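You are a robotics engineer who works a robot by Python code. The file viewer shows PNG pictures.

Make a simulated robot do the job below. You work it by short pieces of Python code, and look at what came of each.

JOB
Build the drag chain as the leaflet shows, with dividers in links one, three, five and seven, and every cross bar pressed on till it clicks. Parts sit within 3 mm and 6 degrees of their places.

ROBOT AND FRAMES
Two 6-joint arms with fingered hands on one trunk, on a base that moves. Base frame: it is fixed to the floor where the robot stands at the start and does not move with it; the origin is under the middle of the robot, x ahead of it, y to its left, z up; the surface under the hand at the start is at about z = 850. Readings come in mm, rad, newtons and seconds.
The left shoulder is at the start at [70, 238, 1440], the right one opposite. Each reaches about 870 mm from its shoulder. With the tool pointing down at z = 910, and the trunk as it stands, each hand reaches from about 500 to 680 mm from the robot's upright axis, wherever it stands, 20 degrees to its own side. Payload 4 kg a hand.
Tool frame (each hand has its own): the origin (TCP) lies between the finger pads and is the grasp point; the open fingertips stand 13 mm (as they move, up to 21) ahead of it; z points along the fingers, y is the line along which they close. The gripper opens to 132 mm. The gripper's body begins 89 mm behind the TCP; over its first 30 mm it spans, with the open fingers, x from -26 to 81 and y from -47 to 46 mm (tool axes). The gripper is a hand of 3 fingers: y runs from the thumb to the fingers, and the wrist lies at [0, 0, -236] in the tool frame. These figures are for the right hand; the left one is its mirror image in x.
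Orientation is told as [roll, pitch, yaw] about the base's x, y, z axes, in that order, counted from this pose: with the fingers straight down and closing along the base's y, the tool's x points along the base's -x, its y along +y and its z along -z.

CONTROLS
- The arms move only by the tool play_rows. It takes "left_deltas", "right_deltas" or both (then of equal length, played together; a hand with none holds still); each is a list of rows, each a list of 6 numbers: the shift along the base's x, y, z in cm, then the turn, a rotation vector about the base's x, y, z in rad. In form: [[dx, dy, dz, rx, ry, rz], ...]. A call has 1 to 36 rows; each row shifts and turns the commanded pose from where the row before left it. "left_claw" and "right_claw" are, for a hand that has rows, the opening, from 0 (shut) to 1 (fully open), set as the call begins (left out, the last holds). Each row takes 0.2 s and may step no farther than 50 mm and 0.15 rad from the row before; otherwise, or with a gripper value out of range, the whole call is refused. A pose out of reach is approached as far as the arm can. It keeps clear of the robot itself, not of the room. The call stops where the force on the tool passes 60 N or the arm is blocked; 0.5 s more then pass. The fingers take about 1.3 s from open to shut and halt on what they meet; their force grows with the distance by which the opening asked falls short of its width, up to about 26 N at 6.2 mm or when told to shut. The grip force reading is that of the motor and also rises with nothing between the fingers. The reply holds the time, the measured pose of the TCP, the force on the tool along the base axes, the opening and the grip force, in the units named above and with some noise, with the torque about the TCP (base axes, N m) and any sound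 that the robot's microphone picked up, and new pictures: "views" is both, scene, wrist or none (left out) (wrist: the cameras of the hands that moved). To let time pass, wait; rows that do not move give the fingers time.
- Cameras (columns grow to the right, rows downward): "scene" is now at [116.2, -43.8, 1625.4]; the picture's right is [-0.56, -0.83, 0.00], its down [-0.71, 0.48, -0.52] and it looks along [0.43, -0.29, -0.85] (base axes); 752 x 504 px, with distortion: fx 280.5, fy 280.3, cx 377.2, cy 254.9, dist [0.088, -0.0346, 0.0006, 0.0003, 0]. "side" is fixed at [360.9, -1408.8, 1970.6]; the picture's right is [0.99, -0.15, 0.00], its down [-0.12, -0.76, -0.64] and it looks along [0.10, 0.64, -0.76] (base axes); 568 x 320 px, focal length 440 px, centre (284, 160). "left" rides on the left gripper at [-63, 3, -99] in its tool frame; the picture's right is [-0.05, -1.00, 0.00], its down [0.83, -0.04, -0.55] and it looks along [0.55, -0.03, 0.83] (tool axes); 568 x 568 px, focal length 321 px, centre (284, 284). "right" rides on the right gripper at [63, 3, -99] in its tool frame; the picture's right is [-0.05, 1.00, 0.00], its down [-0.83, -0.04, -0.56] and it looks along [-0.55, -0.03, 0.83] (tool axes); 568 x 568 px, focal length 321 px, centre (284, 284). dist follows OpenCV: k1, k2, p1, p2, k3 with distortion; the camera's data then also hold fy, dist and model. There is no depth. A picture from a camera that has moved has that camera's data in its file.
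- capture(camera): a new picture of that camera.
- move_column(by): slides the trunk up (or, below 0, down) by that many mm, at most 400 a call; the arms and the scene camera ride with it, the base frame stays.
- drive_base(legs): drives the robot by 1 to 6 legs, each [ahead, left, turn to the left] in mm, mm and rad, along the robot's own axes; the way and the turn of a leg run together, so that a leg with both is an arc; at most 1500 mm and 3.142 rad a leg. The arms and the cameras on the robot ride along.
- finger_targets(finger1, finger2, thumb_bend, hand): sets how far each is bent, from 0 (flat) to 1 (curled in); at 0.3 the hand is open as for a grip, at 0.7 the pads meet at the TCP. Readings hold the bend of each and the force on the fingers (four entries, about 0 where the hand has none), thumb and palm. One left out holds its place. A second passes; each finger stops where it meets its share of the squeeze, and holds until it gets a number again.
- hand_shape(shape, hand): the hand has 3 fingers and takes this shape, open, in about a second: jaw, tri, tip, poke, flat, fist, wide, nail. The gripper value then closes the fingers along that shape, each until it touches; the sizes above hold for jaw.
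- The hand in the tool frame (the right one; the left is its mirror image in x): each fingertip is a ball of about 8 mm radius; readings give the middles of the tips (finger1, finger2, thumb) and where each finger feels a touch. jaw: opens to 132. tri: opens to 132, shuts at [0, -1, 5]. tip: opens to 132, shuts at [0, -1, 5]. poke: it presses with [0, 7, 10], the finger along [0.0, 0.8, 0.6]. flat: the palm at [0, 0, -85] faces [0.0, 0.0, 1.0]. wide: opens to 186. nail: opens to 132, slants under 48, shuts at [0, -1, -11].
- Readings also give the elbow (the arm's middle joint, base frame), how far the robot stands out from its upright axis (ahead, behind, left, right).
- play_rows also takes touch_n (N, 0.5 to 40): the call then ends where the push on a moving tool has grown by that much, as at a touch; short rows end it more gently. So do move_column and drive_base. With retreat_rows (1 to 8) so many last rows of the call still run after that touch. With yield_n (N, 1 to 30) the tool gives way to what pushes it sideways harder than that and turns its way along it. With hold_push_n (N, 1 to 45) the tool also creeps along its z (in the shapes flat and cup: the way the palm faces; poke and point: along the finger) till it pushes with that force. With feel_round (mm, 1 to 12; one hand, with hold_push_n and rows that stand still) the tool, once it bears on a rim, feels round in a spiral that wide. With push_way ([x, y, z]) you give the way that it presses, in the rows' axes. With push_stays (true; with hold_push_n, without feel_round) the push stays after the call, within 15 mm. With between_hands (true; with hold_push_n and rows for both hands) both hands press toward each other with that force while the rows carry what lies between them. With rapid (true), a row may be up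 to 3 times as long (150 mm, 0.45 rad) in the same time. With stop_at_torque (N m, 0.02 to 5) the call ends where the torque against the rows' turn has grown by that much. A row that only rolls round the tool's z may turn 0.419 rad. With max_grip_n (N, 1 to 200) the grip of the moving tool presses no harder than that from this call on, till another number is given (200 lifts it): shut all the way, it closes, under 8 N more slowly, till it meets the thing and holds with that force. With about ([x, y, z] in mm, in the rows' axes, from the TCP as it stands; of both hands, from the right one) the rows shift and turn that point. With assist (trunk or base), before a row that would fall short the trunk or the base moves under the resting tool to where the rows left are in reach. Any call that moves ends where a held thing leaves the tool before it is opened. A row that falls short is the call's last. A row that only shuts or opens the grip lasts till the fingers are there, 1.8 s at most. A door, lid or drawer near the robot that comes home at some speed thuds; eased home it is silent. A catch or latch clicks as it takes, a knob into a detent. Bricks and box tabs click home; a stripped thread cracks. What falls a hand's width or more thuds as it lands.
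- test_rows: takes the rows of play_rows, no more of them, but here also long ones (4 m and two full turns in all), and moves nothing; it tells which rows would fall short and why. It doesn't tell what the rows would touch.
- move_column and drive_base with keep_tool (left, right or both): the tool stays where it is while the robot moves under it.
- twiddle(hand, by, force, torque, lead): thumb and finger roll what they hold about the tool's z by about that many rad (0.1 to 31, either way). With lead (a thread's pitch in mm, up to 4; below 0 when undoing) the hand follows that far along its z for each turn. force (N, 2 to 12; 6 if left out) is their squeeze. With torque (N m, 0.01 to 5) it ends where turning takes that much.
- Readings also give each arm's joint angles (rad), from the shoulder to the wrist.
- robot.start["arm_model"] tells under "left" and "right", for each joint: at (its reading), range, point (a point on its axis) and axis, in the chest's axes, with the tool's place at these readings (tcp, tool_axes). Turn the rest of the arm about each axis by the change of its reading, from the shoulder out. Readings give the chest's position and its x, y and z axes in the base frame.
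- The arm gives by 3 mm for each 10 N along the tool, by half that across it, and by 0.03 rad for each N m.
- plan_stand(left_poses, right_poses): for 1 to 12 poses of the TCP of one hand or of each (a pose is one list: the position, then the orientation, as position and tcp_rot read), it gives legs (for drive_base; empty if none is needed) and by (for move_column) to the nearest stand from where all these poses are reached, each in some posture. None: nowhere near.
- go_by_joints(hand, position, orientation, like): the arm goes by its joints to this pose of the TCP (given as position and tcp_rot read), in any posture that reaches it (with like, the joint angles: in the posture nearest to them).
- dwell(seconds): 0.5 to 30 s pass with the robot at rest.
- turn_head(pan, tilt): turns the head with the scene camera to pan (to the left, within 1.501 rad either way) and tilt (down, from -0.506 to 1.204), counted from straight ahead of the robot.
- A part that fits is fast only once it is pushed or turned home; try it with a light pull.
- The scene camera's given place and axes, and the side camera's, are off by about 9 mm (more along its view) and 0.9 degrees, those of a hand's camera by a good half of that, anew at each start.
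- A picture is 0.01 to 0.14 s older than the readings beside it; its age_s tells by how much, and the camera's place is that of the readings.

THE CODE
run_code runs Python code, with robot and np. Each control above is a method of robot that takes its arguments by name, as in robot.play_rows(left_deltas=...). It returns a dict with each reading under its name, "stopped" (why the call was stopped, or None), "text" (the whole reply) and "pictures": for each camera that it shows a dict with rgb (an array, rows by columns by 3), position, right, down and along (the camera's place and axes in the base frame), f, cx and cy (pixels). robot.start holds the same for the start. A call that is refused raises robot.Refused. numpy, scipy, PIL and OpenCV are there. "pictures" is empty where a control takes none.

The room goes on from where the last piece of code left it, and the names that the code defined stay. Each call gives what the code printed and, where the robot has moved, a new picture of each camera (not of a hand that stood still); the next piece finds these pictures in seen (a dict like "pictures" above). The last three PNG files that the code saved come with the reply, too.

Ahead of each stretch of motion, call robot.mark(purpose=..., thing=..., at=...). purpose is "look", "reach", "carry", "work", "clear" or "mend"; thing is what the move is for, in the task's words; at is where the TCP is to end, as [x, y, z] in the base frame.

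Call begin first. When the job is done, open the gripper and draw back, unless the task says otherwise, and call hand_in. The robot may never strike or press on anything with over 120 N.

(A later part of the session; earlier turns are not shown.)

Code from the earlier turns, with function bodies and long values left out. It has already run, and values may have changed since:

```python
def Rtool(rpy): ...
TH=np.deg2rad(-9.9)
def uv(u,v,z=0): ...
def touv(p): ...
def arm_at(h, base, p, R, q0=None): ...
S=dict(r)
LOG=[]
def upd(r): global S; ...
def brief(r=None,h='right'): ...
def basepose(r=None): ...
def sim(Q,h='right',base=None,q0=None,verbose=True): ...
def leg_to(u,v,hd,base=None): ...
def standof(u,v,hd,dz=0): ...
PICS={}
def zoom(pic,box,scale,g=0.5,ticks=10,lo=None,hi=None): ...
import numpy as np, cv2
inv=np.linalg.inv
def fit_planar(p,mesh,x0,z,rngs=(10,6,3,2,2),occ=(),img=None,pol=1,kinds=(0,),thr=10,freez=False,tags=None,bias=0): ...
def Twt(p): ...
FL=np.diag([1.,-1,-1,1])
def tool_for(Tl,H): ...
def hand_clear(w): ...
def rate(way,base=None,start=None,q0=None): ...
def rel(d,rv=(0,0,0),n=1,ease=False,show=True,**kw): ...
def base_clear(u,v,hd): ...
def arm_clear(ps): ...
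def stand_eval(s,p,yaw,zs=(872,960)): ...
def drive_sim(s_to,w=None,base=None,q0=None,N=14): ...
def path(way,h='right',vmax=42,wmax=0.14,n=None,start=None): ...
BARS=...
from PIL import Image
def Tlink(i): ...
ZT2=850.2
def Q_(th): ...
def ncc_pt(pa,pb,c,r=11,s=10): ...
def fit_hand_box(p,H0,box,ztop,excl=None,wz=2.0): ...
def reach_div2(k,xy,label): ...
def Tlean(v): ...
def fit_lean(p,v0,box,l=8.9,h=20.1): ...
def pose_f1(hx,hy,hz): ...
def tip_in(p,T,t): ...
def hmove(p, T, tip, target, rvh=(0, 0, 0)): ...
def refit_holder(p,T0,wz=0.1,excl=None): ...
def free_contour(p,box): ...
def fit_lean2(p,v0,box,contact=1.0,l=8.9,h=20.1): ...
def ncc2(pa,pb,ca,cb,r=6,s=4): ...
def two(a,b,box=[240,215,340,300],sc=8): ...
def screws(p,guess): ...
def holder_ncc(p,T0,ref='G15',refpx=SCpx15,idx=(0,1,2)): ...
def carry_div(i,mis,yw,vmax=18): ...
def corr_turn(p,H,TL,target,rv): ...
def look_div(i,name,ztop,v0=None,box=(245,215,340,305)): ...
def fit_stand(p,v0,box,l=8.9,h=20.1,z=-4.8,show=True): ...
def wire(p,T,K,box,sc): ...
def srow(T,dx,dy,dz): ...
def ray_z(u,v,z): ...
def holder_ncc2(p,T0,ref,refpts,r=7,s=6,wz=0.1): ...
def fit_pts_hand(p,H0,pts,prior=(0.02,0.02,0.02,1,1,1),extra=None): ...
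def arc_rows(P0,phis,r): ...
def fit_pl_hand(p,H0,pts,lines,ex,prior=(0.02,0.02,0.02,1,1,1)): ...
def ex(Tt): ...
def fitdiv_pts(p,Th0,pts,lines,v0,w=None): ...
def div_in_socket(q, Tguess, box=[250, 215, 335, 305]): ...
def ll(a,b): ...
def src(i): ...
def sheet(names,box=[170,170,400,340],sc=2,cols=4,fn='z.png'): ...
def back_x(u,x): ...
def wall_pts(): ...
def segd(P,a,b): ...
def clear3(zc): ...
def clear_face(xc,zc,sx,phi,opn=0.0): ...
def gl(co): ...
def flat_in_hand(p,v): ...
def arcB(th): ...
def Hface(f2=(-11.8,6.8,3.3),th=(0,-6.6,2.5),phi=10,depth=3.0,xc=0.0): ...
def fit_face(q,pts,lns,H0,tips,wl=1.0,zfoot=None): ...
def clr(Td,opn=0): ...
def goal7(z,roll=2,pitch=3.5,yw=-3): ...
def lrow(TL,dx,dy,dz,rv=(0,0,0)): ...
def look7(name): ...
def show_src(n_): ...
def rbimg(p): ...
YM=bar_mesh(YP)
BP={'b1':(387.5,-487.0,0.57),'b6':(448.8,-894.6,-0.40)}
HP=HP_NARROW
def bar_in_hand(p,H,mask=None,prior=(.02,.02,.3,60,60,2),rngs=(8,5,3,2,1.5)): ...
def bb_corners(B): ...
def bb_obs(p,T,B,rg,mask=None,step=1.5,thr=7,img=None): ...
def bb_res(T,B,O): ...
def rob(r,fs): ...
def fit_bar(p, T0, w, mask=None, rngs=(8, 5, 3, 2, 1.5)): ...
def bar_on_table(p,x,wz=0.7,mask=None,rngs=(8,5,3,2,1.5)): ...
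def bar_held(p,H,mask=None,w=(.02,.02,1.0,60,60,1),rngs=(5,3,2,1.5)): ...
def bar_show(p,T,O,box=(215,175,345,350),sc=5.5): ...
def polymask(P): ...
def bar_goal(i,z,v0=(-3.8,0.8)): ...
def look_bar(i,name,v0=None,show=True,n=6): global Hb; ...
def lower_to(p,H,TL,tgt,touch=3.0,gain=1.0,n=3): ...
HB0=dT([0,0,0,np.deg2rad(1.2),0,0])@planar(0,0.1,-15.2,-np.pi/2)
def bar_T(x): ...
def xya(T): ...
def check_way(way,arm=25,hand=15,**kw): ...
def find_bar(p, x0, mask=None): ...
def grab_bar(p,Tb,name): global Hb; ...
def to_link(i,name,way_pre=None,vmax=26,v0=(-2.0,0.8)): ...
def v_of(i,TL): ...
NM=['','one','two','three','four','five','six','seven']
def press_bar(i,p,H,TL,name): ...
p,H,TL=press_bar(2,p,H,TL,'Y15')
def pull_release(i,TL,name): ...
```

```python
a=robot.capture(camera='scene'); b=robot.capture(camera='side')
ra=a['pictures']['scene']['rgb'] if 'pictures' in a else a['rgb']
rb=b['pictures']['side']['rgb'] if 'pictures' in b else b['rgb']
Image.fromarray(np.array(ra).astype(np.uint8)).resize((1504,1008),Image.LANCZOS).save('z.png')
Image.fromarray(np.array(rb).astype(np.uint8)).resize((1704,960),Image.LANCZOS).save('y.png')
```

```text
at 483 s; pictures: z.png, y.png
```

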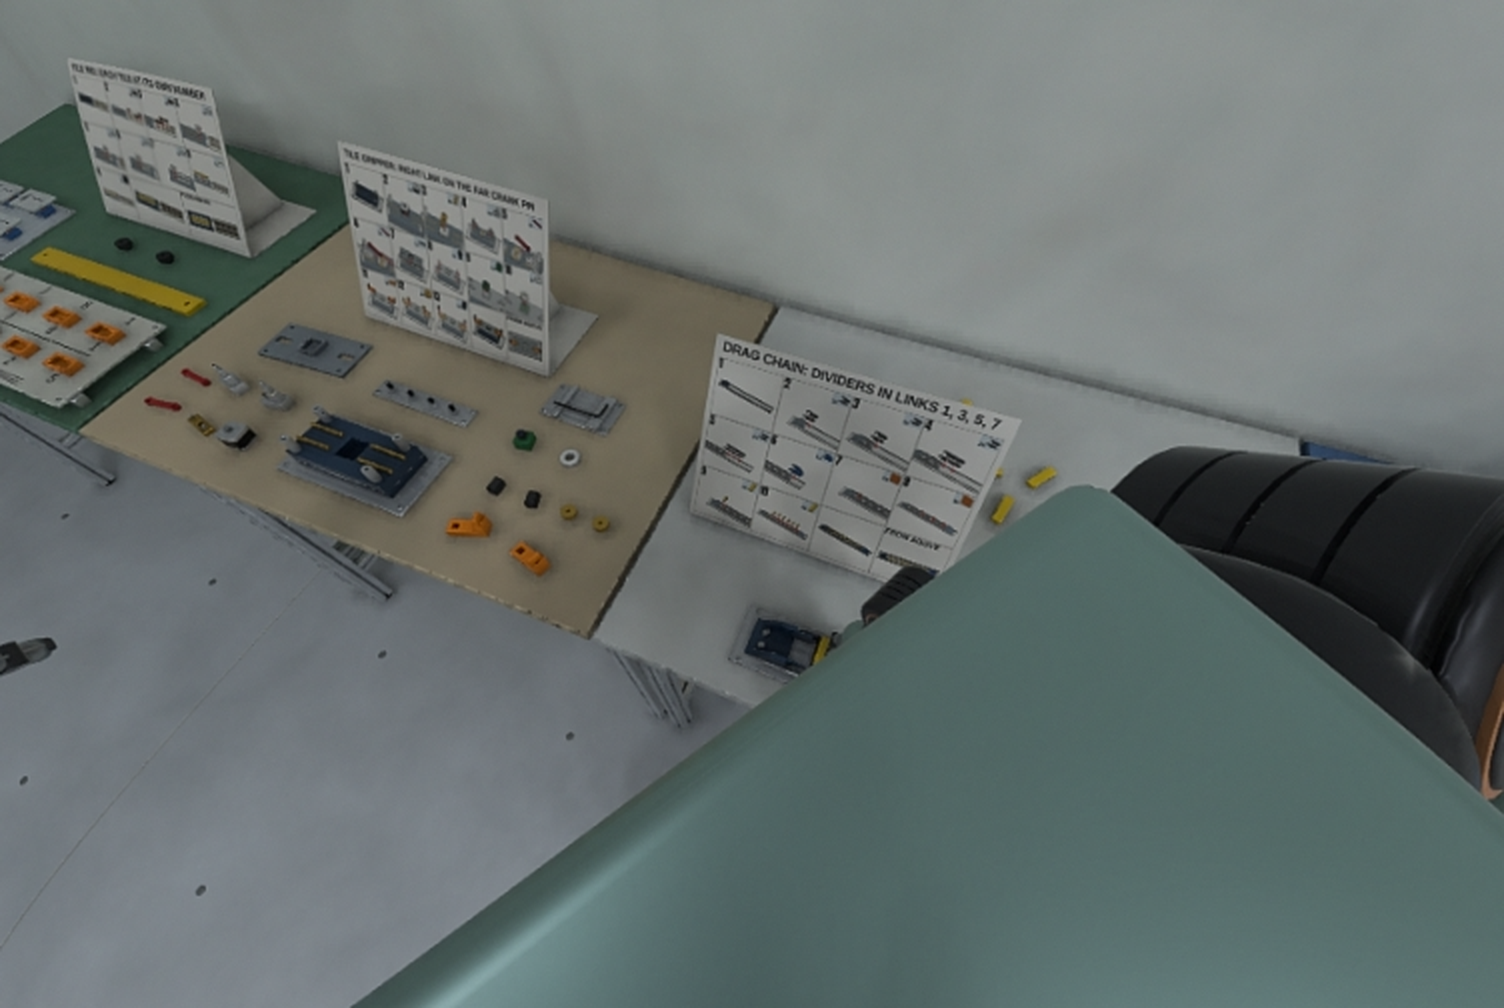

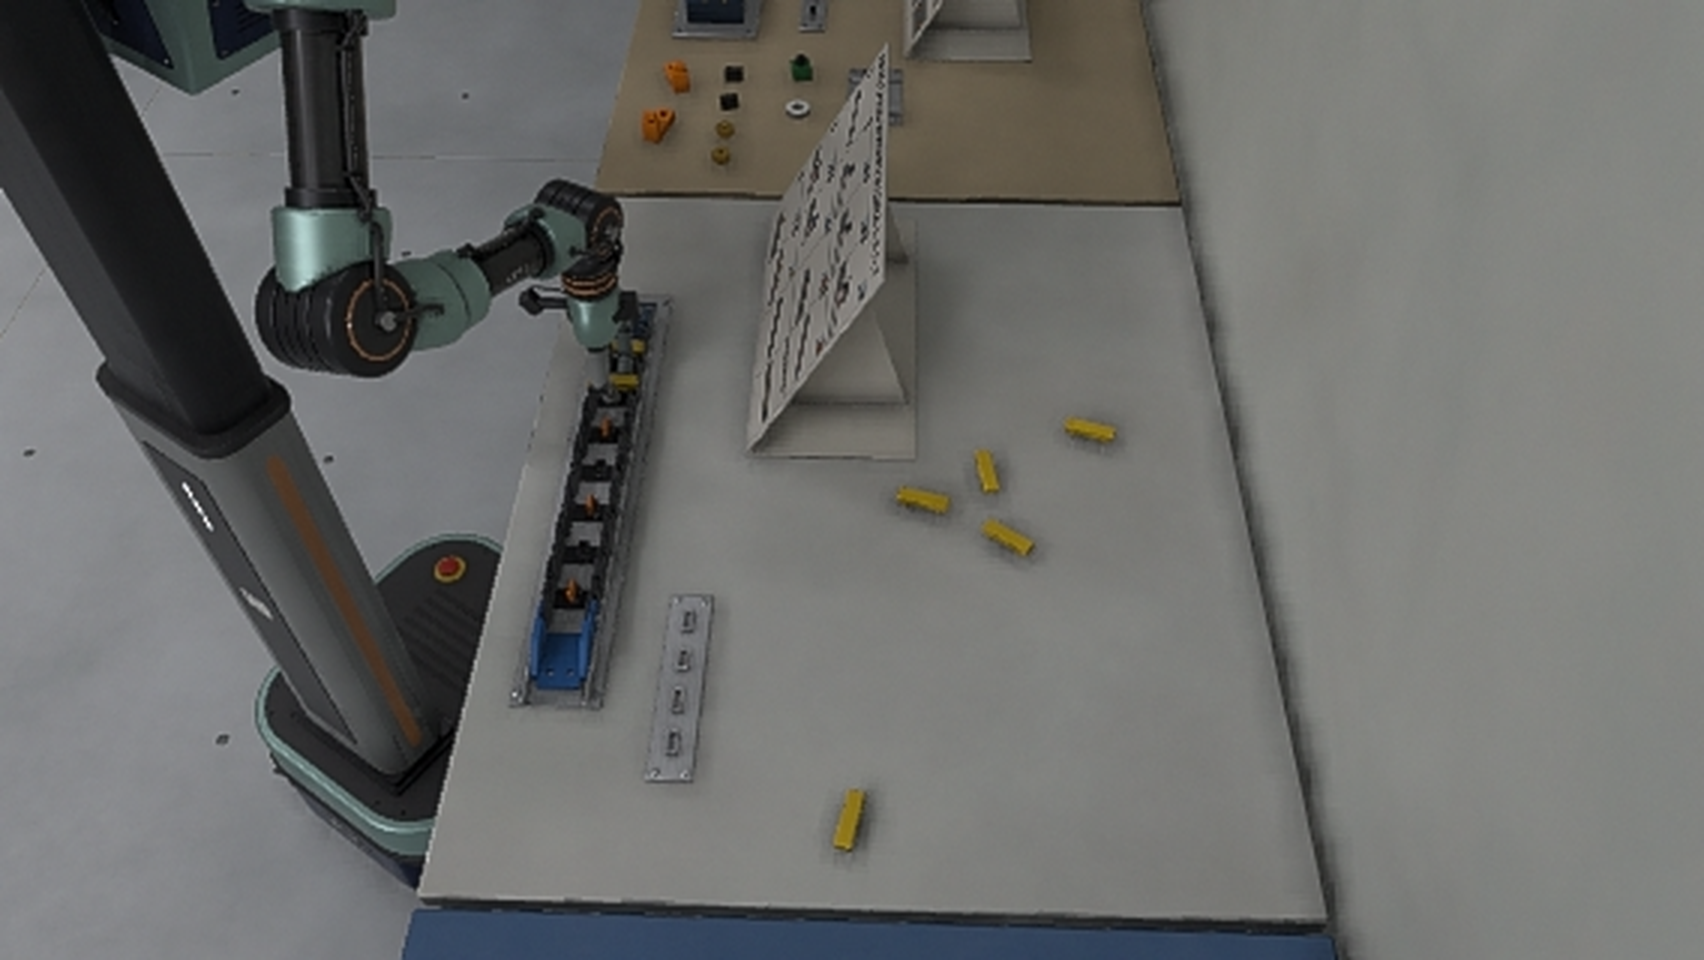

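```python
LC={i:Tlink(i)[:2,3] for i in range(3,8)}
def ev(s,p,yaw,zs=(866,925)):
    o=stand_eval(tuple(s)+(50,),p,np.rad2deg(yaw),zs)
    return dict(e=round(max(x[1] for x in o),1),q2=round(min(x[0][1] for x in o),2),q4=(round(min(x[0][3] for x in o),2),round(max(x[0][3] for x in o),2)),q6=round(min(x[0][5] for x in o),2),q7=round(o[0][0][6],2),arm=int(min(x[2] for x in o)))
for s in [(-55,-272,56),(120,-350,70),(120,-300,66),(20,-420,70),(-20,-400,40),(0,-400,55),(0,-380,60)]:
    print(s,np.round(base_clear(*s)))
    for k in ['b2','b3','b4','b5','b6']:
        x=BP[k]; print('  ',k,ev(s,x[:2],x[2]-np.pi/2))
    for i in range(3,8): print('   L',i,ev(s,LC[i],-0.187,(885,930)))
```

```text
(-55, -272, 56) [239. 206.]
   b2 {'e': 0.0, 'q2': 0.83, 'q4': (0.52, 0.93), 'q6': -1.1, 'q7': -1.18, 'arm': 26}
   b3 {'e': 94.8, 'q2': 0.74, 'q4': (0.09, 0.43), 'q6': -1.21, 'q7': -0.23, 'arm': -10}
   b4 {'e': 156.5, 'q2': 0.81, 'q4': (0.12, 0.43), 'q6': -1.27, 'q7': -1.17, 'arm': 30}
   b5 {'e': 222.6, 'q2': 0.67, 'q4': (0.43, 0.43), 'q6': -1.41, 'q7': -1.28, 'arm': 27}
   b6 {'e': 197.5, 'q2': 0.88, 'q4': (0.03, 0.43), 'q6': -1.22, 'q7': -0.27, 'arm': 287}
   L 3 {'e': 0.2, 'q2': 0.47, 'q4': (2.01, 2.18), 'q6': -1.21, 'q7': -0.37, 'arm': 225}
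   L 4 {'e': 0.2, 'q2': 0.63, 'q4': (2.01, 2.17), 'q6': -0.97, 'q7': -0.27, 'arm': 227}
   L 5 {'e': 313.7, 'q2': 0.77, 'q4': (1.97, 2.35), 'q6': -0.77, 'q7': -0.18, 'arm': 239}
   L 6 {'e': 622.9, 'q2': 0.92, 'q4': (1.94, 2.51), 'q6': -0.87, 'q7': -0.01, 'arm': 215}
   L 7 {'e': 671.2, 'q2': 1.49, 'q4': (2.49, 2.51), 'q6': -0.88, 'q7': 1.87, 'arm': 297}
(120, -350, 70) [ 39. 166.]
   b2 {'e': 210.6, 'q2': 1.03, 'q4': (1.55, 1.74), 'q6': -0.61, 'q7': -0.12, 'arm': 38}
   b3 {'e': 0.1, 'q2': 0.99, 'q4': (1.31, 1.53), 'q6': -0.79, 'q7': 0.75, 'arm': 70}
   b4 {'e': 252.5, 'q2': 1.04, 'q4': (1.16, 1.4), 'q6': -0.63, 'q7': -0.36, 'arm': 133}
   b5 {'e': 0.0, 'q2': 0.83, 'q4': (0.52, 0.93), 'q6': -1.1, 'q7': -0.9, 'arm': 71}
   b6 {'e': 876.0, 'q2': 1.21, 'q4': (2.01, 2.34), 'q6': 0.42, 'q7': 0.73, 'arm': 45}
   L 3 {'e': 23.0, 'q2': -0.4, 'q4': (2.07, 2.24), 'q6': -1.1, 'q7': -0.53, 'arm': 225}
   L 4 {'e': 64.1, 'q2': -0.35, 'q4': (2.08, 2.26), 'q6': -0.99, 'q7': -0.49, 'arm': 227}
   L 5 {'e': 167.8, 'q2': -0.23, 'q4': (2.07, 2.29), 'q6': -0.85, 'q7': -0.44, 'arm': 214}
   L 6 {'e': 395.8, 'q2': -0.16, 'q4': (2.07, 2.51), 'q6': -0.66, 'q7': -0.39, 'arm': 201}
   L 7 {'e': 532.2, 'q2': 0.03, 'q4': (2.12, 2.51), 'q6': -0.5, 'q7': -0.3, 'arm': 188}
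(120, -300, 66) [ 46. 142.]
   b2 {'e': 295.9, 'q2': 1.04, 'q4': (1.52, 1.96), 'q6': -0.58, 'q7': -0.24, 'arm': 38}
   b3 {'e': 0.2, 'q2': 0.99, 'q4': (1.29, 1.51), 'q6': -0.78, 'q7': 0.66, 'arm': 67}
   b4 {'e': 154.2, 'q2': 1.03, 'q4': (1.1, 1.33), 'q6': -0.65, 'q7': -0.5, 'arm': 128}
   b5 {'e': 0.0, 'q2': 0.82, 'q4': (0.53, 0.93), 'q6': -1.11, 'q7': -0.96, 'arm': 69}
   b6 {'e': 867.9, 'q2': 1.24, 'q4': (2.2, 2.21), 'q6': 0.46, 'q7': 0.82, 'arm': 68}
   L 3 {'e': 29.9, 'q2': -0.38, 'q4': (2.08, 2.25), 'q6': -1.03, 'q7': -0.57, 'arm': 225}
   L 4 {'e': 122.5, 'q2': -0.23, 'q4': (2.07, 2.28), 'q6': -0.91, 'q7': -0.51, 'arm': 215}
   L 5 {'e': 247.2, 'q2': -0.08, 'q4': (2.07, 2.35), 'q6': -0.76, 'q7': -0.44, 'arm': 198}
   L 6 {'e': 468.2, 'q2': 0.07, 'q4': (2.09, 2.51), 'q6': -0.57, 'q7': -0.35, 'arm': 182}
   L 7 {'e': 763.5, 'q2': 0.46, 'q4': (1.96, 2.51), 'q6': -1.1, 'q7': 1.89, 'arm': 124}
(20, -420, 70) [139. 153.]
   b2 {'e': 0.2, 'q2': 0.94, 'q4': (1.19, 1.42), 'q6': -0.9, 'q7': -0.48, 'arm': 38}
   b3 {'e': 0.2, 'q2': 0.83, 'q4': (0.71, 1.03), 'q6': -1.09, 'q7': 0.35, 'arm': 44}
   b4 {'e': 0.3, 'q2': 0.9, 'q4': (0.49, 0.92), 'q6': -0.96, 'q7': -0.73, 'arm': 107}
   b5 {'e': 147.8, 'q2': 0.72, 'q4': (0.03, 0.05), 'q6': -1.17, 'q7': -1.17, 'arm': 38}
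   b6 {'e': 804.0, 'q2': 1.36, 'q4': (2.11, 2.13), 'q6': 0.57, 'q7': 0.98, 'arm': 112}
   L 3 {'e': 0.0, 'q2': 0.01, 'q4': (2.03, 2.19), 'q6': -1.45, 'q7': -0.33, 'arm': 225}
   L 4 {'e': 0.0, 'q2': 0.11, 'q4': (2.08, 2.24), 'q6': -1.32, 'q7': -0.28, 'arm': 227}
   L 5 {'e': 0.3, 'q2': 0.21, 'q4': (2.09, 2.26), 'q6': -1.14, 'q7': -0.22, 'arm': 239}
   L 6 {'e': 80.7, 'q2': 0.3, 'q4': (2.07, 2.26), 'q6': -0.95, 'q7': -0.15, 'arm': 255}
   L 7 {'e': 479.4, 'q2': 0.39, 'q4': (2.05, 2.51), 'q6': -1.27, 'q7': -0.07, 'arm': 241}
(-20, -400, 40) [234. 263.]
   b2 {'e': 0.2, 'q2': 0.38, 'q4': (0.5, 0.92), 'q6': -1.41, 'q7': -0.97, 'arm': 35}
   b3 {'e': 65.8, 'q2': 0.33, 'q4': (0.43, 0.45), 'q6': -1.27, 'q7': 0.15, 'arm': 19}
   b4 {'e': 74.7, 'q2': 0.45, 'q4': (0.43, 0.54), 'q6': -1.3, 'q7': -0.79, 'arm': 79}
   b5 {'e': 180.3, 'q2': 0.28, 'q4': (0.03, 0.03), 'q6': -1.14, 'q7': -1.03, 'arm': 46}
   b6 {'e': 0.1, 'q2': 0.9, 'q4': (0.61, 0.97), 'q6': -0.96, 'q7': 0.02, 'arm': 390}
   L 3 {'e': 0.0, 'q2': -0.36, 'q4': (1.81, 1.96), 'q6': -1.55, 'q7': -0.93, 'arm': 225}
   L 4 {'e': 0.0, 'q2': -0.2, 'q4': (1.91, 2.07), 'q6': -1.56, 'q7': -0.91, 'arm': 227}
   L 5 {'e': 0.0, 'q2': 0.02, 'q4': (1.98, 2.14), 'q6': -1.53, 'q7': -0.85, 'arm': 239}
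   L 6 {'e': 0.1, 'q2': 0.22, 'q4': (2.02, 2.18), 'q6': -1.42, 'q7': -0.76, 'arm': 261}
   L 7 {'e': 0.2, 'q2': 0.44, 'q4': (2.03, 2.19), 'q6': -1.22, 'q7': -0.65, 'arm': 290}
(0, -400, 55) [186. 224.]
   b2 {'e': 0.0, 'q2': 0.68, 'q4': (1.0, 1.26), 'q6': -1.28, 'q7': -0.72, 'arm': 38}
   b3 {'e': 24.1, 'q2': 0.59, 'q4': (0.21, 0.74), 'q6': -1.29, 'q7': 0.09, 'arm': 23}
   b4 {'e': 33.0, 'q2': 0.71, 'q4': (0.43, 0.64), 'q6': -1.22, 'q7': -0.78, 'arm': 86}
   b5 {'e': 148.4, 'q2': 0.52, 'q4': (0.15, 0.43), 'q6': -1.33, 'q7': -1.09, 'arm': 32}
   b6 {'e': 5.9, 'q2': 0.96, 'q4': (0.64, 0.99), 'q6': -0.75, 'q7': -0.12, 'arm': 376}
   L 3 {'e': 0.0, 'q2': -0.14, 'q4': (1.96, 2.12), 'q6': -1.53, 'q7': -0.64, 'arm': 225}
   L 4 {'e': 0.0, 'q2': 0.03, 'q4': (2.03, 2.19), 'q6': -1.46, 'q7': -0.58, 'arm': 227}
   L 5 {'e': 0.0, 'q2': 0.19, 'q4': (2.06, 2.23), 'q6': -1.32, 'q7': -0.5, 'arm': 239}
   L 6 {'e': 0.1, 'q2': 0.36, 'q4': (2.07, 2.24), 'q6': -1.13, 'q7': -0.4, 'arm': 260}
   L 7 {'e': 69.3, 'q2': 0.52, 'q4': (2.04, 2.22), 'q6': -0.9, 'q7': -0.3, 'arm': 279}
(0, -380, 60) [176. 220.]
   b2 {'e': 0.1, 'q2': 0.81, 'q4': (1.05, 1.3), 'q6': -1.09, 'q7': -0.68, 'arm': 38}
   b3 {'e': 0.1, 'q2': 0.7, 'q4': (0.27, 0.85), 'q6': -1.24, 'q7': 0.07, 'arm': 31}
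   b4 {'e': 31.4, 'q2': 0.81, 'q4': (0.43, 0.69), 'q6': -1.15, 'q7': -0.81, 'arm': 80}
   b5 {'e': 154.1, 'q2': 0.63, 'q4': (0.43, 0.49), 'q6': -1.35, 'q7': -1.08, 'arm': 50}
   b6 {'e': 435.6, 'q2': 0.87, 'q4': (0.11, 1.11), 'q6': -0.89, 'q7': -0.51, 'arm': 206}
   L 3 {'e': 0.0, 'q2': 0.02, 'q4': (2.01, 2.18), 'q6': -1.48, 'q7': -0.5, 'arm': 225}
   L 4 {'e': 0.0, 'q2': 0.16, 'q4': (2.06, 2.23), 'q6': -1.35, 'q7': -0.43, 'arm': 227}
   L 5 {'e': 0.0, 'q2': 0.31, 'q4': (2.08, 2.24), 'q6': -1.17, 'q7': -0.34, 'arm': 239}
   L 6 {'e': 49.6, 'q2': 0.45, 'q4': (2.06, 2.23), 'q6': -0.95, 'q7': -0.25, 'arm': 260}
   L 7 {'e': 620.0, 'q2': 0.57, 'q4': (2.02, 2.51), 'q6': -1.18, 'q7': -0.15, 'arm': 256}
at 483 s; pictures: none, as the robot has not moved
```

```python
import itertools,time
t0=time.time(); res=[]
for s in itertools.product((30,45,60),(-380,-410,-440),(44,50,56,62)):
    r_={}
    for k in ['b3','b4','b6']:
        x=BP[k]; r_[k]=ev(s,x[:2],x[2]-np.pi/2)
    for i in (3,4,7): r_[i]=ev(s,LC[i],-0.187,(885,930))
    ok=[k for k,v in r_.items() if v['e']<1 and v['q4'][0]>=0.48 and v['q2']>-0.2 and v['arm']>25]
    print(s,ok,'q2L3',r_[3]['q2'],'q2L4',r_[4]['q2'],'b3',r_['b3']['q4'][0],r_['b3']['arm'],'b4',r_['b4']['q4'][0],'L7',r_[7]['e'],r_[7]['q6'],'b6',r_['b6']['q6'])
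print(time.time()-t0)
```

```text
(30, -380, 44) ['b6', 7] q2L3 -0.4 q2L4 -0.25 b3 0.03 35 b4 0.2 L7 0.1 -1.05 b6 -0.78
(30, -380, 50) ['b3', 4] q2L3 -0.33 q2L4 -0.14 b3 0.51 34 b4 0.3 L7 64.2 -0.94 b6 -0.7
(30, -380, 56) ['b3', 'b4', 4] q2L3 -0.21 q2L4 -0.03 b3 0.67 37 b4 0.5 L7 145.9 -0.83 b6 -0.68
(30, -380, 62) ['b3', 'b4', 3, 4] q2L3 -0.1 q2L4 0.05 b3 0.76 41 b4 0.57 L7 684.1 -1.71 b6 0.11
(30, -410, 44) ['b6', 7] q2L3 -0.4 q2L4 -0.36 b3 0.16 29 b4 0.17 L7 0.1 -1.17 b6 -0.76
(30, -410, 50) [] q2L3 -0.4 q2L4 -0.25 b3 0.39 37 b4 0.23 L7 5.8 -1.05 b6 -0.66
(30, -410, 56) ['b3', 'b4', 4] q2L3 -0.29 q2L4 -0.14 b3 0.61 39 b4 0.5 L7 70.8 -0.95 b6 -0.61
(30, -410, 62) ['b3', 'b4', 3, 4] q2L3 -0.18 q2L4 -0.03 b3 0.72 42 b4 0.59 L7 144.4 -0.85 b6 -0.61
(30, -440, 44) ['b6', 7] q2L3 -0.4 q2L4 -0.4 b3 0.54 37 b4 0.03 L7 0.0 -1.27 b6 -0.77
(30, -440, 50) [7] q2L3 -0.4 q2L4 -0.34 b3 0.23 42 b4 0.12 L7 0.1 -1.16 b6 -0.64
(30, -440, 56) ['b3', 'b4'] q2L3 -0.36 q2L4 -0.23 b3 0.52 40 b4 0.48 L7 12.9 -1.06 b6 -0.56
(30, -440, 62) ['b3', 'b4', 4] q2L3 -0.24 q2L4 -0.11 b3 0.67 43 b4 0.59 L7 74.3 -0.96 b6 -0.16
(45, -380, 44) ['b3', 'b6'] q2L3 -0.4 q2L4 -0.32 b3 0.48 35 b4 0.38 L7 8.0 -1.05 b6 -0.73
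(45, -380, 50) ['b3', 'b4'] q2L3 -0.4 q2L4 -0.21 b3 0.69 36 b4 0.59 L7 74.1 -0.94 b6 -0.65
(45, -380, 56) ['b3', 'b4', 4] q2L3 -0.29 q2L4 -0.11 b3 0.81 41 b4 0.68 L7 149.7 -0.84 b6 -0.62
(45, -380, 62) ['b3', 'b4', 3, 4] q2L3 -0.19 q2L4 -0.02 b3 0.88 45 b4 0.73 L7 502.0 -1.45 b6 0.17
(45, -410, 44) [7] q2L3 -0.4 q2L4 -0.4 b3 0.29 40 b4 0.31 L7 0.2 -1.16 b6 -0.72
(45, -410, 50) ['b3', 'b4'] q2L3 -0.4 q2L4 -0.32 b3 0.61 39 b4 0.57 L7 17.6 -1.05 b6 -0.61
(45, -410, 56) ['b3', 'b4'] q2L3 -0.37 q2L4 -0.22 b3 0.76 42 b4 0.69 L7 79.1 -0.95 b6 -0.55
(45, -410, 62) ['b3', 'b4', 4] q2L3 -0.26 q2L4 -0.12 b3 0.85 46 b4 0.74 L7 147.6 -0.86 b6 0.48
(45, -440, 44) [7] q2L3 -0.4 q2L4 -0.4 b3 0.2 63 b4 0.26 L7 0.1 -1.25 b6 -0.72
(45, -440, 50) ['b3', 'b4', 7] q2L3 -0.4 q2L4 -0.4 b3 0.5 41 b4 0.53 L7 0.3 -1.15 b6 -0.59
(45, -440, 56) ['b3', 'b4'] q2L3 -0.4 q2L4 -0.31 b3 0.69 43 b4 0.67 L7 23.2 -1.06 b6 -0.51
(45, -440, 62) ['b3', 'b4'] q2L3 -0.32 q2L4 -0.2 b3 0.8 47 b4 0.74 L7 81.0 -0.96 b6 -0.06
(60, -380, 44) ['b3', 'b4'] q2L3 -0.4 q2L4 -0.39 b3 0.67 36 b4 0.62 L7 22.3 -1.04 b6 -0.68
(60, -380, 50) ['b3', 'b4'] q2L3 -0.4 q2L4 -0.29 b3 0.82 40 b4 0.74 L7 85.2 -0.94 b6 -0.6
(60, -380, 56) ['b3', 'b4'] q2L3 -0.37 q2L4 -0.2 b3 0.91 44 b4 0.81 L7 156.3 -0.85 b6 0.04
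(60, -380, 62) ['b3', 'b4', 4] q2L3 -0.27 q2L4 -0.11 b3 0.98 49 b4 0.85 L7 261.6 -0.75 b6 0.1
(60, -410, 44) ['b3', 'b4', 7] q2L3 -0.4 q2L4 -0.4 b3 0.58 39 b4 0.59 L7 0.0 -1.14 b6 -0.67
(60, -410, 50) ['b3', 'b4'] q2L3 -0.4 q2L4 -0.4 b3 0.76 41 b4 0.73 L7 30.6 -1.04 b6 -0.56
(60, -410, 56) ['b3', 'b4'] q2L3 -0.4 q2L4 -0.3 b3 0.87 45 b4 0.82 L7 89.0 -0.95 b6 -0.5
(60, -410, 62) ['b3', 'b4'] q2L3 -0.34 q2L4 -0.21 b3 0.95 50 b4 0.86 L7 153.6 -0.86 b6 0.08
(60, -440, 44) ['b4', 7] q2L3 -0.4 q2L4 -0.4 b3 0.41 43 b4 0.53 L7 0.2 -1.23 b6 -0.68
(60, -440, 50) ['b3', 'b4', 7] q2L3 -0.4 q2L4 -0.4 b3 0.67 43 b4 0.7 L7 0.0 -1.14 b6 -0.54
(60, -440, 56) ['b3', 'b4'] q2L3 -0.4 q2L4 -0.39 b3 0.81 46 b4 0.8 L7 34.8 -1.05 b6 -0.46
(60, -440, 62) ['b3', 'b4'] q2L3 -0.4 q2L4 -0.29 b3 0.91 50 b4 0.86 L7 89.6 -0.96 b6 0.15
4.140760898590088
at 483 s; pictures: none, as the robot has not moved
```

```python
sA=(20,-420,70)
p0=np.r_[S['right_position'],S['right_tcp_rot']]
w1=np.r_[uv(350,-400)[:2],935,0,0,-0.55]
way=[p0+[0,0,26,0,0,0],w1]
print(rate(way))
d_,w2=drive_sim(sA,w1); print(d_,w2.round(2),touv(w2[:3]))
bA=standof(*sA,50)
gb=tool_for(bar_T(BP['b3']),HB0); print(gb.round(2),touv(gb[:3]))
q,e,ps=arm_at('right',bA,w2[:3],Rtool(w2[3:])); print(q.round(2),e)
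for mid in [(560,-490),(600,-480),(600,-460)]:
    way2=[np.r_[uv(*mid)[:2],930,0,0,-0.95],gb+[0,0,28,0,0,0]]
    print(mid,rate(way2,base=bA,start=w2,q0=q))
show_src('_go'); show_src('leaf_d')
```

```text
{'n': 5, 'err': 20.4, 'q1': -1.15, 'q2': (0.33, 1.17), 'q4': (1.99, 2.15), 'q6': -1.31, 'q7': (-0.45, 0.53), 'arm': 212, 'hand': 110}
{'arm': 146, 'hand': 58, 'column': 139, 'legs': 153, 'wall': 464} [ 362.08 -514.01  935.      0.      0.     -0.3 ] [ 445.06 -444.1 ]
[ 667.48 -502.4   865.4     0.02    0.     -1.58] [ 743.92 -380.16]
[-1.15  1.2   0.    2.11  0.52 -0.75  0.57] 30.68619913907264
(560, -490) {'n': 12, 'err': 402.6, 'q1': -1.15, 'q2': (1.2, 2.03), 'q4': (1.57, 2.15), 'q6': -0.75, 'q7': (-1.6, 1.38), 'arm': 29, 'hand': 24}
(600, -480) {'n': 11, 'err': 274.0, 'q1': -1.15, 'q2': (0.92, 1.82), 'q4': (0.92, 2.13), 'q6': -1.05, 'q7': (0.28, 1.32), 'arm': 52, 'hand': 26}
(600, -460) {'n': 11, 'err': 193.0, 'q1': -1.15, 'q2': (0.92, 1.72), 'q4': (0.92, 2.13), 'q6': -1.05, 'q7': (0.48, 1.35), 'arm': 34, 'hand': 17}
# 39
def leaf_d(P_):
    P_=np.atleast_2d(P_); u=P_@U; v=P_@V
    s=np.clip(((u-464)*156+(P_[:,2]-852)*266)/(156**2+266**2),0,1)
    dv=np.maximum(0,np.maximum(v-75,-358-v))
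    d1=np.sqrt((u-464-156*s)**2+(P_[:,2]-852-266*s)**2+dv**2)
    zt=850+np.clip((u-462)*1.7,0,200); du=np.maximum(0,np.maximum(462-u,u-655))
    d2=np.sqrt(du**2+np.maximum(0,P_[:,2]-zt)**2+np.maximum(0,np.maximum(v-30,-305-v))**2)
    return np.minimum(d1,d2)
at 483 s; pictures: none, as the robot has not moved
```

```python
for pts in [[(330,-300)],[(400,-380),(500,-480)],[(420,-380),(540,-470)],[(430,-370),(560,-490)],[(430,-370),(600,-520)]]:
    way=[p0+[0,0,26,0,0,0]]+[np.r_[uv(*a)[:2],935,0,0,-0.187-0.9*(j+1)/len(pts)*(len(pts)>1)] for j,a in enumerate(pts)]
    w1=way[-1]; rows,Q=path(way); o=sim(Q,verbose=False)
    d_,w2=drive_sim(sA,w1,q0=o[-1,:7]); 
    way2=[gb+[0,0,28,0,0,0]] if len(pts)>1 else [np.r_[uv(450,-450)[:2],930,0,0,-0.4],np.r_[uv(620,-490)[:2],930,0,0,-0.95],gb+[0,0,28,0,0,0]]
    print(pts,rate(way),d_,touv(w2[:3]).round(),rate(way2,base=bA,start=w2,q0=o[-1,:7]),sep='\n   ')
```

```text
[(330, -300)]
   {'n': 2, 'err': 0.1, 'q1': -0.77, 'q2': (0.33, 0.59), 'q4': (1.99, 2.14), 'q6': -1.33, 'q7': (-0.45, -0.26), 'arm': 227, 'hand': 127}
   {'arm': 170, 'hand': 66, 'column': 139, 'legs': 153, 'wall': 508}
   [ 401. -352.]
   {'n': 14, 'err': 298.5, 'q1': -1.15, 'q2': (0.6, 1.67), 'q4': (0.92, 2.15), 'q6': -1.31, 'q7': (-0.26, 1.33), 'arm': 19, 'hand': 28}
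[(400, -380), (500, -480)]
   {'n': 9, 'err': 192.4, 'q1': -1.15, 'q2': (0.33, 1.66), 'q4': (1.68, 2.12), 'q6': -1.3, 'q7': (-0.45, 0.55), 'arm': 72, 'hand': 38}
   {'arm': 47, 'hand': 43, 'column': 139, 'legs': 153, 'wall': 299}
   [ 610. -485.]
   {'n': 7, 'err': 143.1, 'q1': -1.15, 'q2': (0.92, 1.92), 'q4': (0.92, 1.71), 'q6': -1.05, 'q7': (0.4, 0.57), 'arm': 20, 'hand': 22}
[(420, -380), (540, -470)]
   {'n': 10, 'err': 230.6, 'q1': -1.15, 'q2': (0.33, 1.67), 'q4': (1.55, 2.11), 'q6': -1.31, 'q7': (-0.45, 0.77), 'arm': 56, 'hand': 15}
   {'arm': 66, 'hand': 26, 'column': 139, 'legs': 153, 'wall': 263}
   [ 646. -466.]
   {'n': 7, 'err': 272.5, 'q1': -1.15, 'q2': (1.59, 1.98), 'q4': (1.26, 1.59), 'q6': -0.33, 'q7': (-0.3, 0.31), 'arm': 21, 'hand': 24}
[(430, -370), (560, -490)]
   {'n': 11, 'err': 201.0, 'q1': -1.15, 'q2': (0.33, 1.8), 'q4': (1.43, 2.11), 'q6': -1.31, 'q7': (-0.45, 0.55), 'arm': 52, 'hand': 9}
   {'arm': 61, 'hand': 44, 'column': 139, 'legs': 153, 'wall': 239}
   [ 671. -480.]
   {'n': 7, 'err': 67.3, 'q1': -1.15, 'q2': (0.92, 1.65), 'q4': (0.92, 1.45), 'q6': -1.05, 'q7': (-0.01, 0.48), 'arm': 58, 'hand': 27}
[(430, -370), (600, -520)]
   {'n': 12, 'err': 166.6, 'q1': -1.15, 'q2': (0.33, 1.69), 'q4': (1.21, 2.11), 'q6': -1.31, 'q7': (-0.45, 0.7), 'arm': 66, 'hand': 6}
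   {'arm': 123, 'hand': 73, 'column': 139, 'legs': 153, 'wall': 193}
   [ 717. -500.]
   {'n': 7, 'err': 0.2, 'q1': -0.97, 'q2': (0.92, 1.34), 'q4': (0.92, 1.22), 'q6': -1.05, 'q7': (-0.3, 0.48), 'arm': 58, 'hand': 28}
at 483 s; pictures: none, as the robot has not moved
```

```python
def rmap(s,z=930,yaw=-0.5,us=range(280,861,40),vs=range(-280,-641,-30)):
    b=standof(*s,50); print(s,'z',z,'yaw',yaw); print('     ',' '.join('%4d'%u for u in us))
    for v in vs:
        row=[]
        for u in us:
            P=uv(u,v); q,e,ps=arm_at('right',b,(P[0],P[1],z),Rtool([0,0,b[2]]))
            c=min(arm_clear(ps),hand_clear(np.r_[P[:2],z,0,0,yaw]))
            row.append('   .' if e>1 else '%3d'%min(c,99)+('*' if q[0]<-1.05 or q[3]<0.5 or q[1]<-0.15 else ' '))
        print('%5d'%v,' '.join(row))
rmap(sA); rmap((-55,-272,56))
```

```text
(20, -420, 70) z 930 yaw -0.5
       280  320  360  400  440  480  520  560  600  640  680  720  760  800  840
 -280  99*  99   98   64   29   -4  -30  -42  -52  -52  -32  -25   14     .    .
 -310  99*  99   98   64   29   -4  -25  -42  -48  -47  -32  -25   14   54*    .
 -340  99   99   98   64   29   -4  -25  -42  -48  -30  -30  -18   15   55*    .
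 -370  99   99   98   64   29   -4  -25  -36  -39  -25   -6    1   30   63     .
 -400  99   99   99   66   32    3  -25   -8  -16  -12   12   27   51   80     .
 -430  99*  99*  99*  76*  48*  18*    .    .    .   7   31   56   73   99     .
 -460    .    .    .    .    .    .    .    .    .    .  52   76   98   99     .
 -490    .    .    .    .    .    .    .    .    .    .    .  97   99   99     .
 -520    .    .    .    .    .    .    .    .    .    .    .  99     .  99     .
 -550    .    .    .    .    .    .    .    .    .    .    .  99   99     .    .
 -580    .    .    .    .    .    .    .    .    .    .    .  99*  99     .    .
 -610    .    .    .    .    .    .    .    .    .    .    .  99*  99     .    .
 -640    .    .    .    .    .    .    .    .    .    .    .  99*  99     .    .
(-55, -272, 56) z 930 yaw -0.5
       280  320  360  400  440  480  520  560  600  640  680  720  760  800  840
 -280  99   99   98   64   29   -4  -30  -42  -52  -52  -32  -25*    .    .    .
 -310  99   99   98   64   29   -4  -25  -42  -48  -47  -32  -25     .    .    .
 -340  99   99   98   64   29   -4  -25  -42  -48  -30  -30  -18     .    .    .
 -370  99*  99   98   64   29   -4  -25  -36  -39  -25   -6    1     .    .    .
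 -400    .    .    .    .    .   3* -25   -8  -16  -12   12   27*    .    .    .
 -430    .    .    .    .    .    .    .  17    3    7   31   56*    .    .    .
 -460    .    .    .    .    .    .    .  39*  32   34   52   76*    .    .    .
 -490    .    .    .    .    .    .    .    .  61   63   76     .    .    .    .
 -520    .    .    .    .    .    .    .    .  91   92   99     .    .    .    .
 -550    .    .    .    .    .    .    .    .  99     .  99     .    .    .    .
 -580    .    .    .    .    .    .    .    .  99   99   99*    .    .    .    .
 -610    .    .    .    .    .    .    .    .  99   99     .    .    .    .    .
 -640    .    .    .    .    .    .    .    .  99   99*    .    .    .    .    .
at 483 s; pictures: none, as the robot has not moved
```

```python
def corr_ok(s,pts=((400,-440),(460,-465),(520,-475),(580,-480),(640,-475)),z=925):
    b=standof(*s,50); out=[]
    for u,v in pts:
        P=uv(u,v); q,e,ps=arm_at('right',b,(P[0],P[1],z),Rtool([0,0,b[2]])); out.append((e,q[0]))
    out=np.array(out); return round(out[:,0].max(),1),round(out[:,1].min(),2)
t0=time.time()
for s in itertools.product((0,15,30,45),(-410,-430,-450,-470),(50,55,60,65)):
    c=corr_ok(s)
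    if c[0]>1: continue
    r_={}
    for k in ['b2','b3','b4','b6']:
        x=BP[k]; r_[k]=ev(s,x[:2],x[2]-np.pi/2)
    for i in (3,4,5,6,7): r_[i]=ev(s,LC[i],-0.187,(885,925))
    ok=[k for k,v in r_.items() if v['e']<1 and v['q4'][0]>=0.45 and v['q2']>-0.2 and v['arm']>25]
    print(s,c,ok,'q2',r_[3]['q2'],r_[4]['q2'],r_[5]['q2'],'b3',r_['b3']['q4'][0],r_['b3']['arm'],'b4',r_['b4']['q4'][0])
print(time.time()-t0)
# lowest q2 reached so far near the body
print(sorted([(round(l['right_joint angles'][1],2),round(l['clock'])) for l in LOG])[:12])
```

```text
(0, -410, 50) (0.1, -0.61) ['b2', 'b6', 4, 5, 6, 7] q2 -0.27 -0.1 0.09 b3 0.03 22 b4 0.03
(0, -410, 55) (0.3, -0.74) ['b2', 3, 4, 5, 6] q2 -0.16 0.0 0.16 b3 0.54 33 b4 0.52
(0, -410, 60) (0.1, -0.93) ['b2', 3, 4, 5, 6] q2 -0.06 0.08 0.23 b3 0.1 33 b4 0.43
(0, -430, 50) (0.1, -0.55) ['b2', 'b6', 4, 5, 6, 7] q2 -0.31 -0.17 0.02 b3 0.13 23 b4 0.03
(0, -430, 55) (0.1, -0.66) ['b2', 4, 5, 6, 7] q2 -0.21 -0.06 0.1 b3 0.03 25 b4 0.15
(0, -430, 60) (0.1, -0.83) ['b2', 3, 4, 5, 6] q2 -0.11 0.03 0.17 b3 0.31 36 b4 0.43
(0, -430, 65) (0.2, -1.08) ['b2', 3, 4, 5, 6] q2 -0.0 0.11 0.24 b3 0.27 35 b4 0.41
(0, -450, 50) (0.1, -0.49) ['b2', 'b6', 5, 6, 7] q2 -0.35 -0.23 -0.05 b3 0.39 30 b4 0.03
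(0, -450, 55) (0.1, -0.59) ['b2', 4, 5, 6, 7] q2 -0.26 -0.12 0.04 b3 0.03 25 b4 0.11
(0, -450, 60) (0.1, -0.75) ['b2', 3, 4, 5, 6] q2 -0.16 -0.02 0.12 b3 0.18 66 b4 0.43
(0, -450, 65) (0.1, -0.95) ['b2', 3, 4, 5, 6] q2 -0.05 0.07 0.19 b3 0.11 35 b4 0.22
(0, -470, 50) (0.1, -0.44) ['b2', 'b6', 5, 6, 7] q2 -0.39 -0.28 -0.12 b3 0.26 30 b4 0.03
(0, -470, 55) (0.1, -0.53) ['b2', 4, 5, 6, 7] q2 -0.3 -0.18 -0.02 b3 0.03 26 b4 0.06
(0, -470, 60) (0.2, -0.67) ['b2', 3, 4, 5, 6, 7] q2 -0.19 -0.07 0.07 b3 0.07 27 b4 0.43
(0, -470, 65) (0.1, -0.84) ['b2', 3, 4, 5, 6] q2 -0.09 0.02 0.14 b3 0.31 35 b4 0.15
(15, -410, 50) (0.1, -0.64) ['b2', 4, 5, 6, 7] q2 -0.33 -0.17 0.03 b3 0.33 54 b4 0.03
(15, -410, 55) (0.2, -0.76) ['b2', 4, 5, 6] q2 -0.23 -0.07 0.1 b3 0.31 36 b4 0.4
(15, -410, 60) (0.1, -0.94) ['b2', 'b3', 3, 4, 5, 6] q2 -0.13 0.02 0.16 b3 0.52 36 b4 0.2
(15, -430, 50) (0.1, -0.58) ['b2', 5, 6, 7] q2 -0.38 -0.23 -0.04 b3 0.03 29 b4 0.08
(15, -430, 55) (0.1, -0.69) ['b2', 4, 5, 6] q2 -0.28 -0.14 0.04 b3 0.26 39 b4 0.3
(15, -430, 60) (0.1, -0.85) ['b2', 'b3', 3, 4, 5, 6] q2 -0.18 -0.04 0.11 b3 0.46 38 b4 0.19
(15, -430, 65) (0.0, -1.09) ['b2', 'b3', 3, 4, 5] q2 -0.08 0.04 0.17 b3 0.58 40 b4 0.38
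(15, -450, 50) (0.3, -0.52) ['b2', 5, 6, 7] q2 -0.4 -0.29 -0.12 b3 0.03 30 b4 0.03
(15, -450, 55) (0.1, -0.62) ['b2', 4, 5, 6, 7] q2 -0.32 -0.19 -0.02 b3 0.43 37 b4 0.49
(15, -450, 60) (0.1, -0.76) ['b2', 4, 5, 6] q2 -0.22 -0.1 0.05 b3 0.35 39 b4 0.19
(15, -450, 65) (0.1, -0.96) ['b2', 'b3', 3, 4, 5, 6] q2 -0.12 0.0 0.12 b3 0.53 40 b4 0.38
(15, -470, 50) (0.3, -0.47) ['b2', 5, 6, 7] q2 -0.4 -0.34 -0.19 b3 0.54 35 b4 0.03
(15, -470, 55) (0.3, -0.56) ['b2', 5, 6, 7] q2 -0.36 -0.25 -0.09 b3 0.04 32 b4 0.05
(15, -470, 60) (0.2, -0.68) ['b2', 4, 5, 6, 7] q2 -0.26 -0.15 0.0 b3 0.12 39 b4 0.11
(15, -470, 65) (0.1, -0.85) ['b2', 'b3', 3, 4, 5, 6] q2 -0.16 -0.05 0.07 b3 0.45 41 b4 0.35
(30, -410, 50) (0.2, -0.66) ['b2', 5, 6, 7] q2 -0.4 -0.24 -0.04 b3 0.39 37 b4 0.23
(30, -410, 55) (0.3, -0.78) ['b2', 'b3', 'b4', 4, 5, 6] q2 -0.3 -0.15 0.04 b3 0.59 38 b4 0.48
(30, -410, 60) (0.1, -0.95) ['b2', 'b3', 'b4', 4, 5, 6] q2 -0.21 -0.06 0.09 b3 0.69 41 b4 0.57
(30, -430, 50) (0.2, -0.6) ['b2', 5, 6, 7] q2 -0.4 -0.3 -0.11 b3 0.16 40 b4 0.15
(30, -430, 55) (0.2, -0.71) ['b2', 'b3', 'b4', 5, 6] q2 -0.35 -0.21 -0.03 b3 0.52 39 b4 0.46
(30, -430, 60) (0.3, -0.86) ['b2', 'b3', 'b4', 4, 5, 6] q2 -0.26 -0.12 0.04 b3 0.65 41 b4 0.57
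(30, -430, 65) (0.1, -1.09) ['b2', 'b3', 'b4', 3, 4, 5] q2 -0.16 -0.03 0.1 b3 0.73 44 b4 0.62
(30, -450, 50) (0.1, -0.55) ['b2', 5, 6, 7] q2 -0.4 -0.36 -0.19 b3 0.03 38 b4 0.32
(30, -450, 55) (0.1, -0.64) ['b2', 5, 6, 7] q2 -0.39 -0.27 -0.1 b3 0.43 41 b4 0.43
(30, -450, 60) (0.3, -0.78) ['b2', 'b3', 'b4', 4, 5, 6] q2 -0.3 -0.17 -0.01 b3 0.6 42 b4 0.55
(30, -450, 65) (0.1, -0.97) ['b2', 'b3', 'b4', 4, 5, 6] q2 -0.2 -0.08 0.05 b3 0.7 45 b4 0.62
(30, -470, 50) (0.2, -0.5) ['b2', 6, 7] q2 -0.4 -0.4 -0.26 b3 0.03 38 b4 0.24
(30, -470, 55) (0.1, -0.58) ['b2', 5, 6, 7] q2 -0.4 -0.32 -0.17 b3 0.19 43 b4 0.37
(30, -470, 60) (0.2, -0.7) ['b2', 'b3', 'b4', 5, 6, 7] q2 -0.33 -0.22 -0.08 b3 0.53 43 b4 0.53
(30, -470, 65) (0.3, -0.87) ['b2', 'b3', 'b4', 4, 5, 6] q2 -0.23 -0.13 0.01 b3 0.65 45 b4 0.61
(45, -410, 50) (0.1, -0.69) ['b2', 'b3', 'b4', 5, 6] q2 -0.4 -0.31 -0.11 b3 0.61 39 b4 0.57
(45, -410, 55) (0.2, -0.8) ['b2', 'b3', 'b4', 5, 6] q2 -0.38 -0.23 -0.03 b3 0.74 41 b4 0.67
(45, -410, 60) (0.1, -0.96) ['b2', 'b3', 'b4', 4, 5] q2 -0.29 -0.14 0.03 b3 0.82 45 b4 0.73
(45, -430, 50) (0.1, -0.63) ['b2', 'b3', 'b4', 5, 6, 7] q2 -0.4 -0.37 -0.19 b3 0.55 40 b4 0.55
(45, -430, 55) (0.1, -0.73) ['b2', 'b3', 'b4', 5, 6] q2 -0.4 -0.29 -0.11 b3 0.69 42 b4 0.66
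(45, -430, 60) (0.2, -0.87) ['b2', 'b3', 'b4', 5, 6] q2 -0.33 -0.2 -0.03 b3 0.79 45 b4 0.73
(45, -430, 65) (0.2, -1.11) ['b2', 'b3', 'b4', 4, 5] q2 -0.24 -0.12 0.02 b3 0.85 49 b4 0.77
(45, -450, 50) (0.1, -0.58) ['b2', 'b4', 6, 7] q2 -0.4 -0.4 -0.26 b3 0.44 42 b4 0.51
(45, -450, 55) (0.1, -0.66) ['b2', 'b3', 'b4', 5, 6, 7] q2 -0.4 -0.34 -0.18 b3 0.64 43 b4 0.64
(45, -450, 60) (0.2, -0.79) ['b2', 'b3', 'b4', 5, 6] q2 -0.37 -0.25 -0.1 b3 0.75 45 b4 0.72
(45, -450, 65) (0.1, -0.97) ['b2', 'b3', 'b4', 4, 5, 6] q2 -0.28 -0.17 -0.03 b3 0.82 49 b4 0.76
(45, -470, 50) (0.1, -0.53) ['b2', 'b4', 6, 7] q2 -0.4 -0.4 -0.33 b3 0.19 45 b4 0.46
(45, -470, 55) (0.1, -0.61) ['b2', 'b3', 'b4', 6, 7] q2 -0.4 -0.39 -0.24 b3 0.55 44 b4 0.61
(45, -470, 60) (0.2, -0.71) ['b2', 'b3', 'b4', 5, 6] q2 -0.4 -0.3 -0.16 b3 0.69 46 b4 0.7
(45, -470, 65) (0.3, -0.87) ['b2', 'b3', 'b4', 5, 6] q2 -0.31 -0.21 -0.08 b3 0.78 49 b4 0.76
8.399922847747803
[(-0.17, 466), (-0.17, 468), (-0.15, 463), (-0.14, 65), (-0.14, 457), (-0.14, 458), (-0.14, 458), (-0.14, 460), (-0.14, 462), (-0.14, 463), (-0.14, 465), (-0.13, 66)]
at 483 s; pictures: none, as the robot has not moved
```

```python
sA=(25,-438,63.5); bA=standof(*sA,50)
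w1=p0+[0,0,45,0,0,0]
d_,w2=drive_sim(sA,w1); print(d_,w2.round(2),touv(w2[:3]))
q,e,ps=arm_at('right',bA,w2[:3],Rtool(w2[3:])); print(q.round(2),e)
def W(u,v,z,yaw): return np.r_[uv(u,v)[:2],z,0,0,yaw]
for vv in (-470,-480,-490):
    way2=[W(460,vv+20,930,-0.2),W(580,vv,928,-0.45),W(690,vv+20,922,-0.95),gb+[0,0,28,0,0,0]]
    print(vv,rate(way2,base=bA,start=w2,q0=q))
for k in ['b3','b4']: print(k,ev(sA,BP[k][:2],BP[k][2]-np.pi/2))
for i in (3,4): print(i,ev(sA,LC[i],-0.187,(885,925)))
print(hand_clear(gb),hand_clear(gb+[0,0,28,0,0,0]),HP.round())
```

```text
{'arm': 185, 'hand': 82, 'column': 145, 'legs': 154, 'wall': 523} [ 313.77 -452.4   932.      0.03   -0.     -0.05] [ 386.88 -391.72]
[-0.73  0.42  0.    2.16  0.33 -1.36 -0.35] 0.030694155727621866
-470 {'n': 15, 'err': 0.2, 'q1': -0.94, 'q2': (0.42, 1.24), 'q4': (0.88, 2.16), 'q6': -1.36, 'q7': (-0.35, 0.46), 'arm': 54, 'hand': 28}
-480 {'n': 15, 'err': 0.2, 'q1': -1.01, 'q2': (0.42, 1.3), 'q4': (0.88, 2.16), 'q6': -1.36, 'q7': (-0.35, 0.46), 'arm': 54, 'hand': 28}
-490 {'n': 16, 'err': 0.1, 'q1': -1.07, 'q2': (0.42, 1.37), 'q4': (0.88, 2.16), 'q6': -1.36, 'q7': (-0.35, 0.46), 'arm': 54, 'hand': 28}
b3 {'e': 0.0, 'q2': 0.7, 'q4': (0.65, 1.0), 'q6': -1.26, 'q7': 0.34, 'arm': 42}
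b4 {'e': 0.0, 'q2': 0.81, 'q4': (0.54, 0.94), 'q6': -1.13, 'q7': -0.65, 'arm': 113}
3 {'e': 0.0, 'q2': -0.18, 'q4': (1.97, 2.11), 'q6': -1.5, 'q7': -0.51, 'arm': 225}
4 {'e': 0.0, 'q2': -0.05, 'q4': (2.04, 2.19), 'q6': -1.41, 'q7': -0.47, 'arm': 227}
28.97744580849085 28.97744580849085 [[   0.   25.    3.   22.]
 [   0.  -25.    3.   10.]
 [   0.   48.  -45.   26.]
 [   0.  -48.  -45.   16.]
 [   0.    0.    0.   30.]
 [   0.    0. -105.   52.]
 [  55.   25. -105.   30.]
 [  55.  -25. -105.   30.]
 [  63.    3. -110.   32.]
 [   0.    0. -160.   52.]
 [   0.    0. -236.   58.]]
at 483 s; pictures: none, as the robot has not moved
```

```python
sA=(22,-433,64); bA=standof(*sA,50)
print(ev(sA,LC[3],-0.187,(885,925)),ev(sA,BP['b4'][:2],BP['b4'][2]-np.pi/2),corr_ok(sA))
rel([0,0,45],n=3,ease=True)
assert not S['stopped']
d_,w2=drive_sim(sA); print(d_)
assert min(d_.values())>50
robot.mark(purpose='reach',thing='cross bar for link three',at=list(map(float,gb[:3])))
upd(robot.drive_base(legs=[leg_to(*sA)])); brief()
b=basepose(); print(touv(np.array([b[0],b[1],0])),np.rad2deg(b[2]-TH),b[3])
way2=[W(460,-452,930,-0.2),W(580,-472,928,-0.45),W(690,-452,922,-0.95),gb+[0,0,28,0,0,0]]
print(rate(way2))
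rows,Q=path(way2,vmax=32); print(robot.test_rows(right_deltas=rows)['text'])
```

```text
{'e': 0.0, 'q2': -0.14, 'q4': (1.98, 2.12), 'q6': -1.49, 'q7': -0.49, 'arm': 225} {'e': 0.0, 'q2': 0.82, 'q4': (0.5, 0.92), 'q6': -1.11, 'q7': -0.68, 'arm': 111} (0.2, -1.01)
t483.8 pos [256.3, -322.5, 930.8] rot [0.031, -0.003, -0.185] F [0.2, -0.4, 0.1] M [0.01, 0.0, -0.01] w 24.5 gf 0.0 ff [0.0, 0.0, 0.1, 0.1, 0.1, 0.0] stop None ["right joints allow a turn about the tool's z of: [3.316, -2.618]"]
{'arm': 186, 'hand': 82, 'column': 147, 'legs': 158, 'wall': 527}
t485.9 pos [310.8, -441.8, 932.5] rot [0.033, -0.003, -0.046] F [-0.3, 0.2, -0.1] M [0.01, -0.03, -0.02] w 24.5 gf 0.1 ff [0.0, 0.1, 0.0, 0.1, 0.0, 0.0] stop None []
[  23.73 -432.9 ] 63.95603265778986 50.700000000000045
{'n': 15, 'err': 0.1, 'q1': -1.01, 'q2': (0.4, 1.3), 'q4': (0.88, 2.16), 'q6': -1.37, 'q7': (-0.36, 0.45), 'arm': 54, 'hand': 28}
every row is in reach
right fingertips at the last pose, as now bent (base frame): [[686.0, -489.0, 888.0], [685.0, -513.0, 888.0], [645.0, -501.0, 888.0]]
at 486 s; pictures: scene, right, left, side
```

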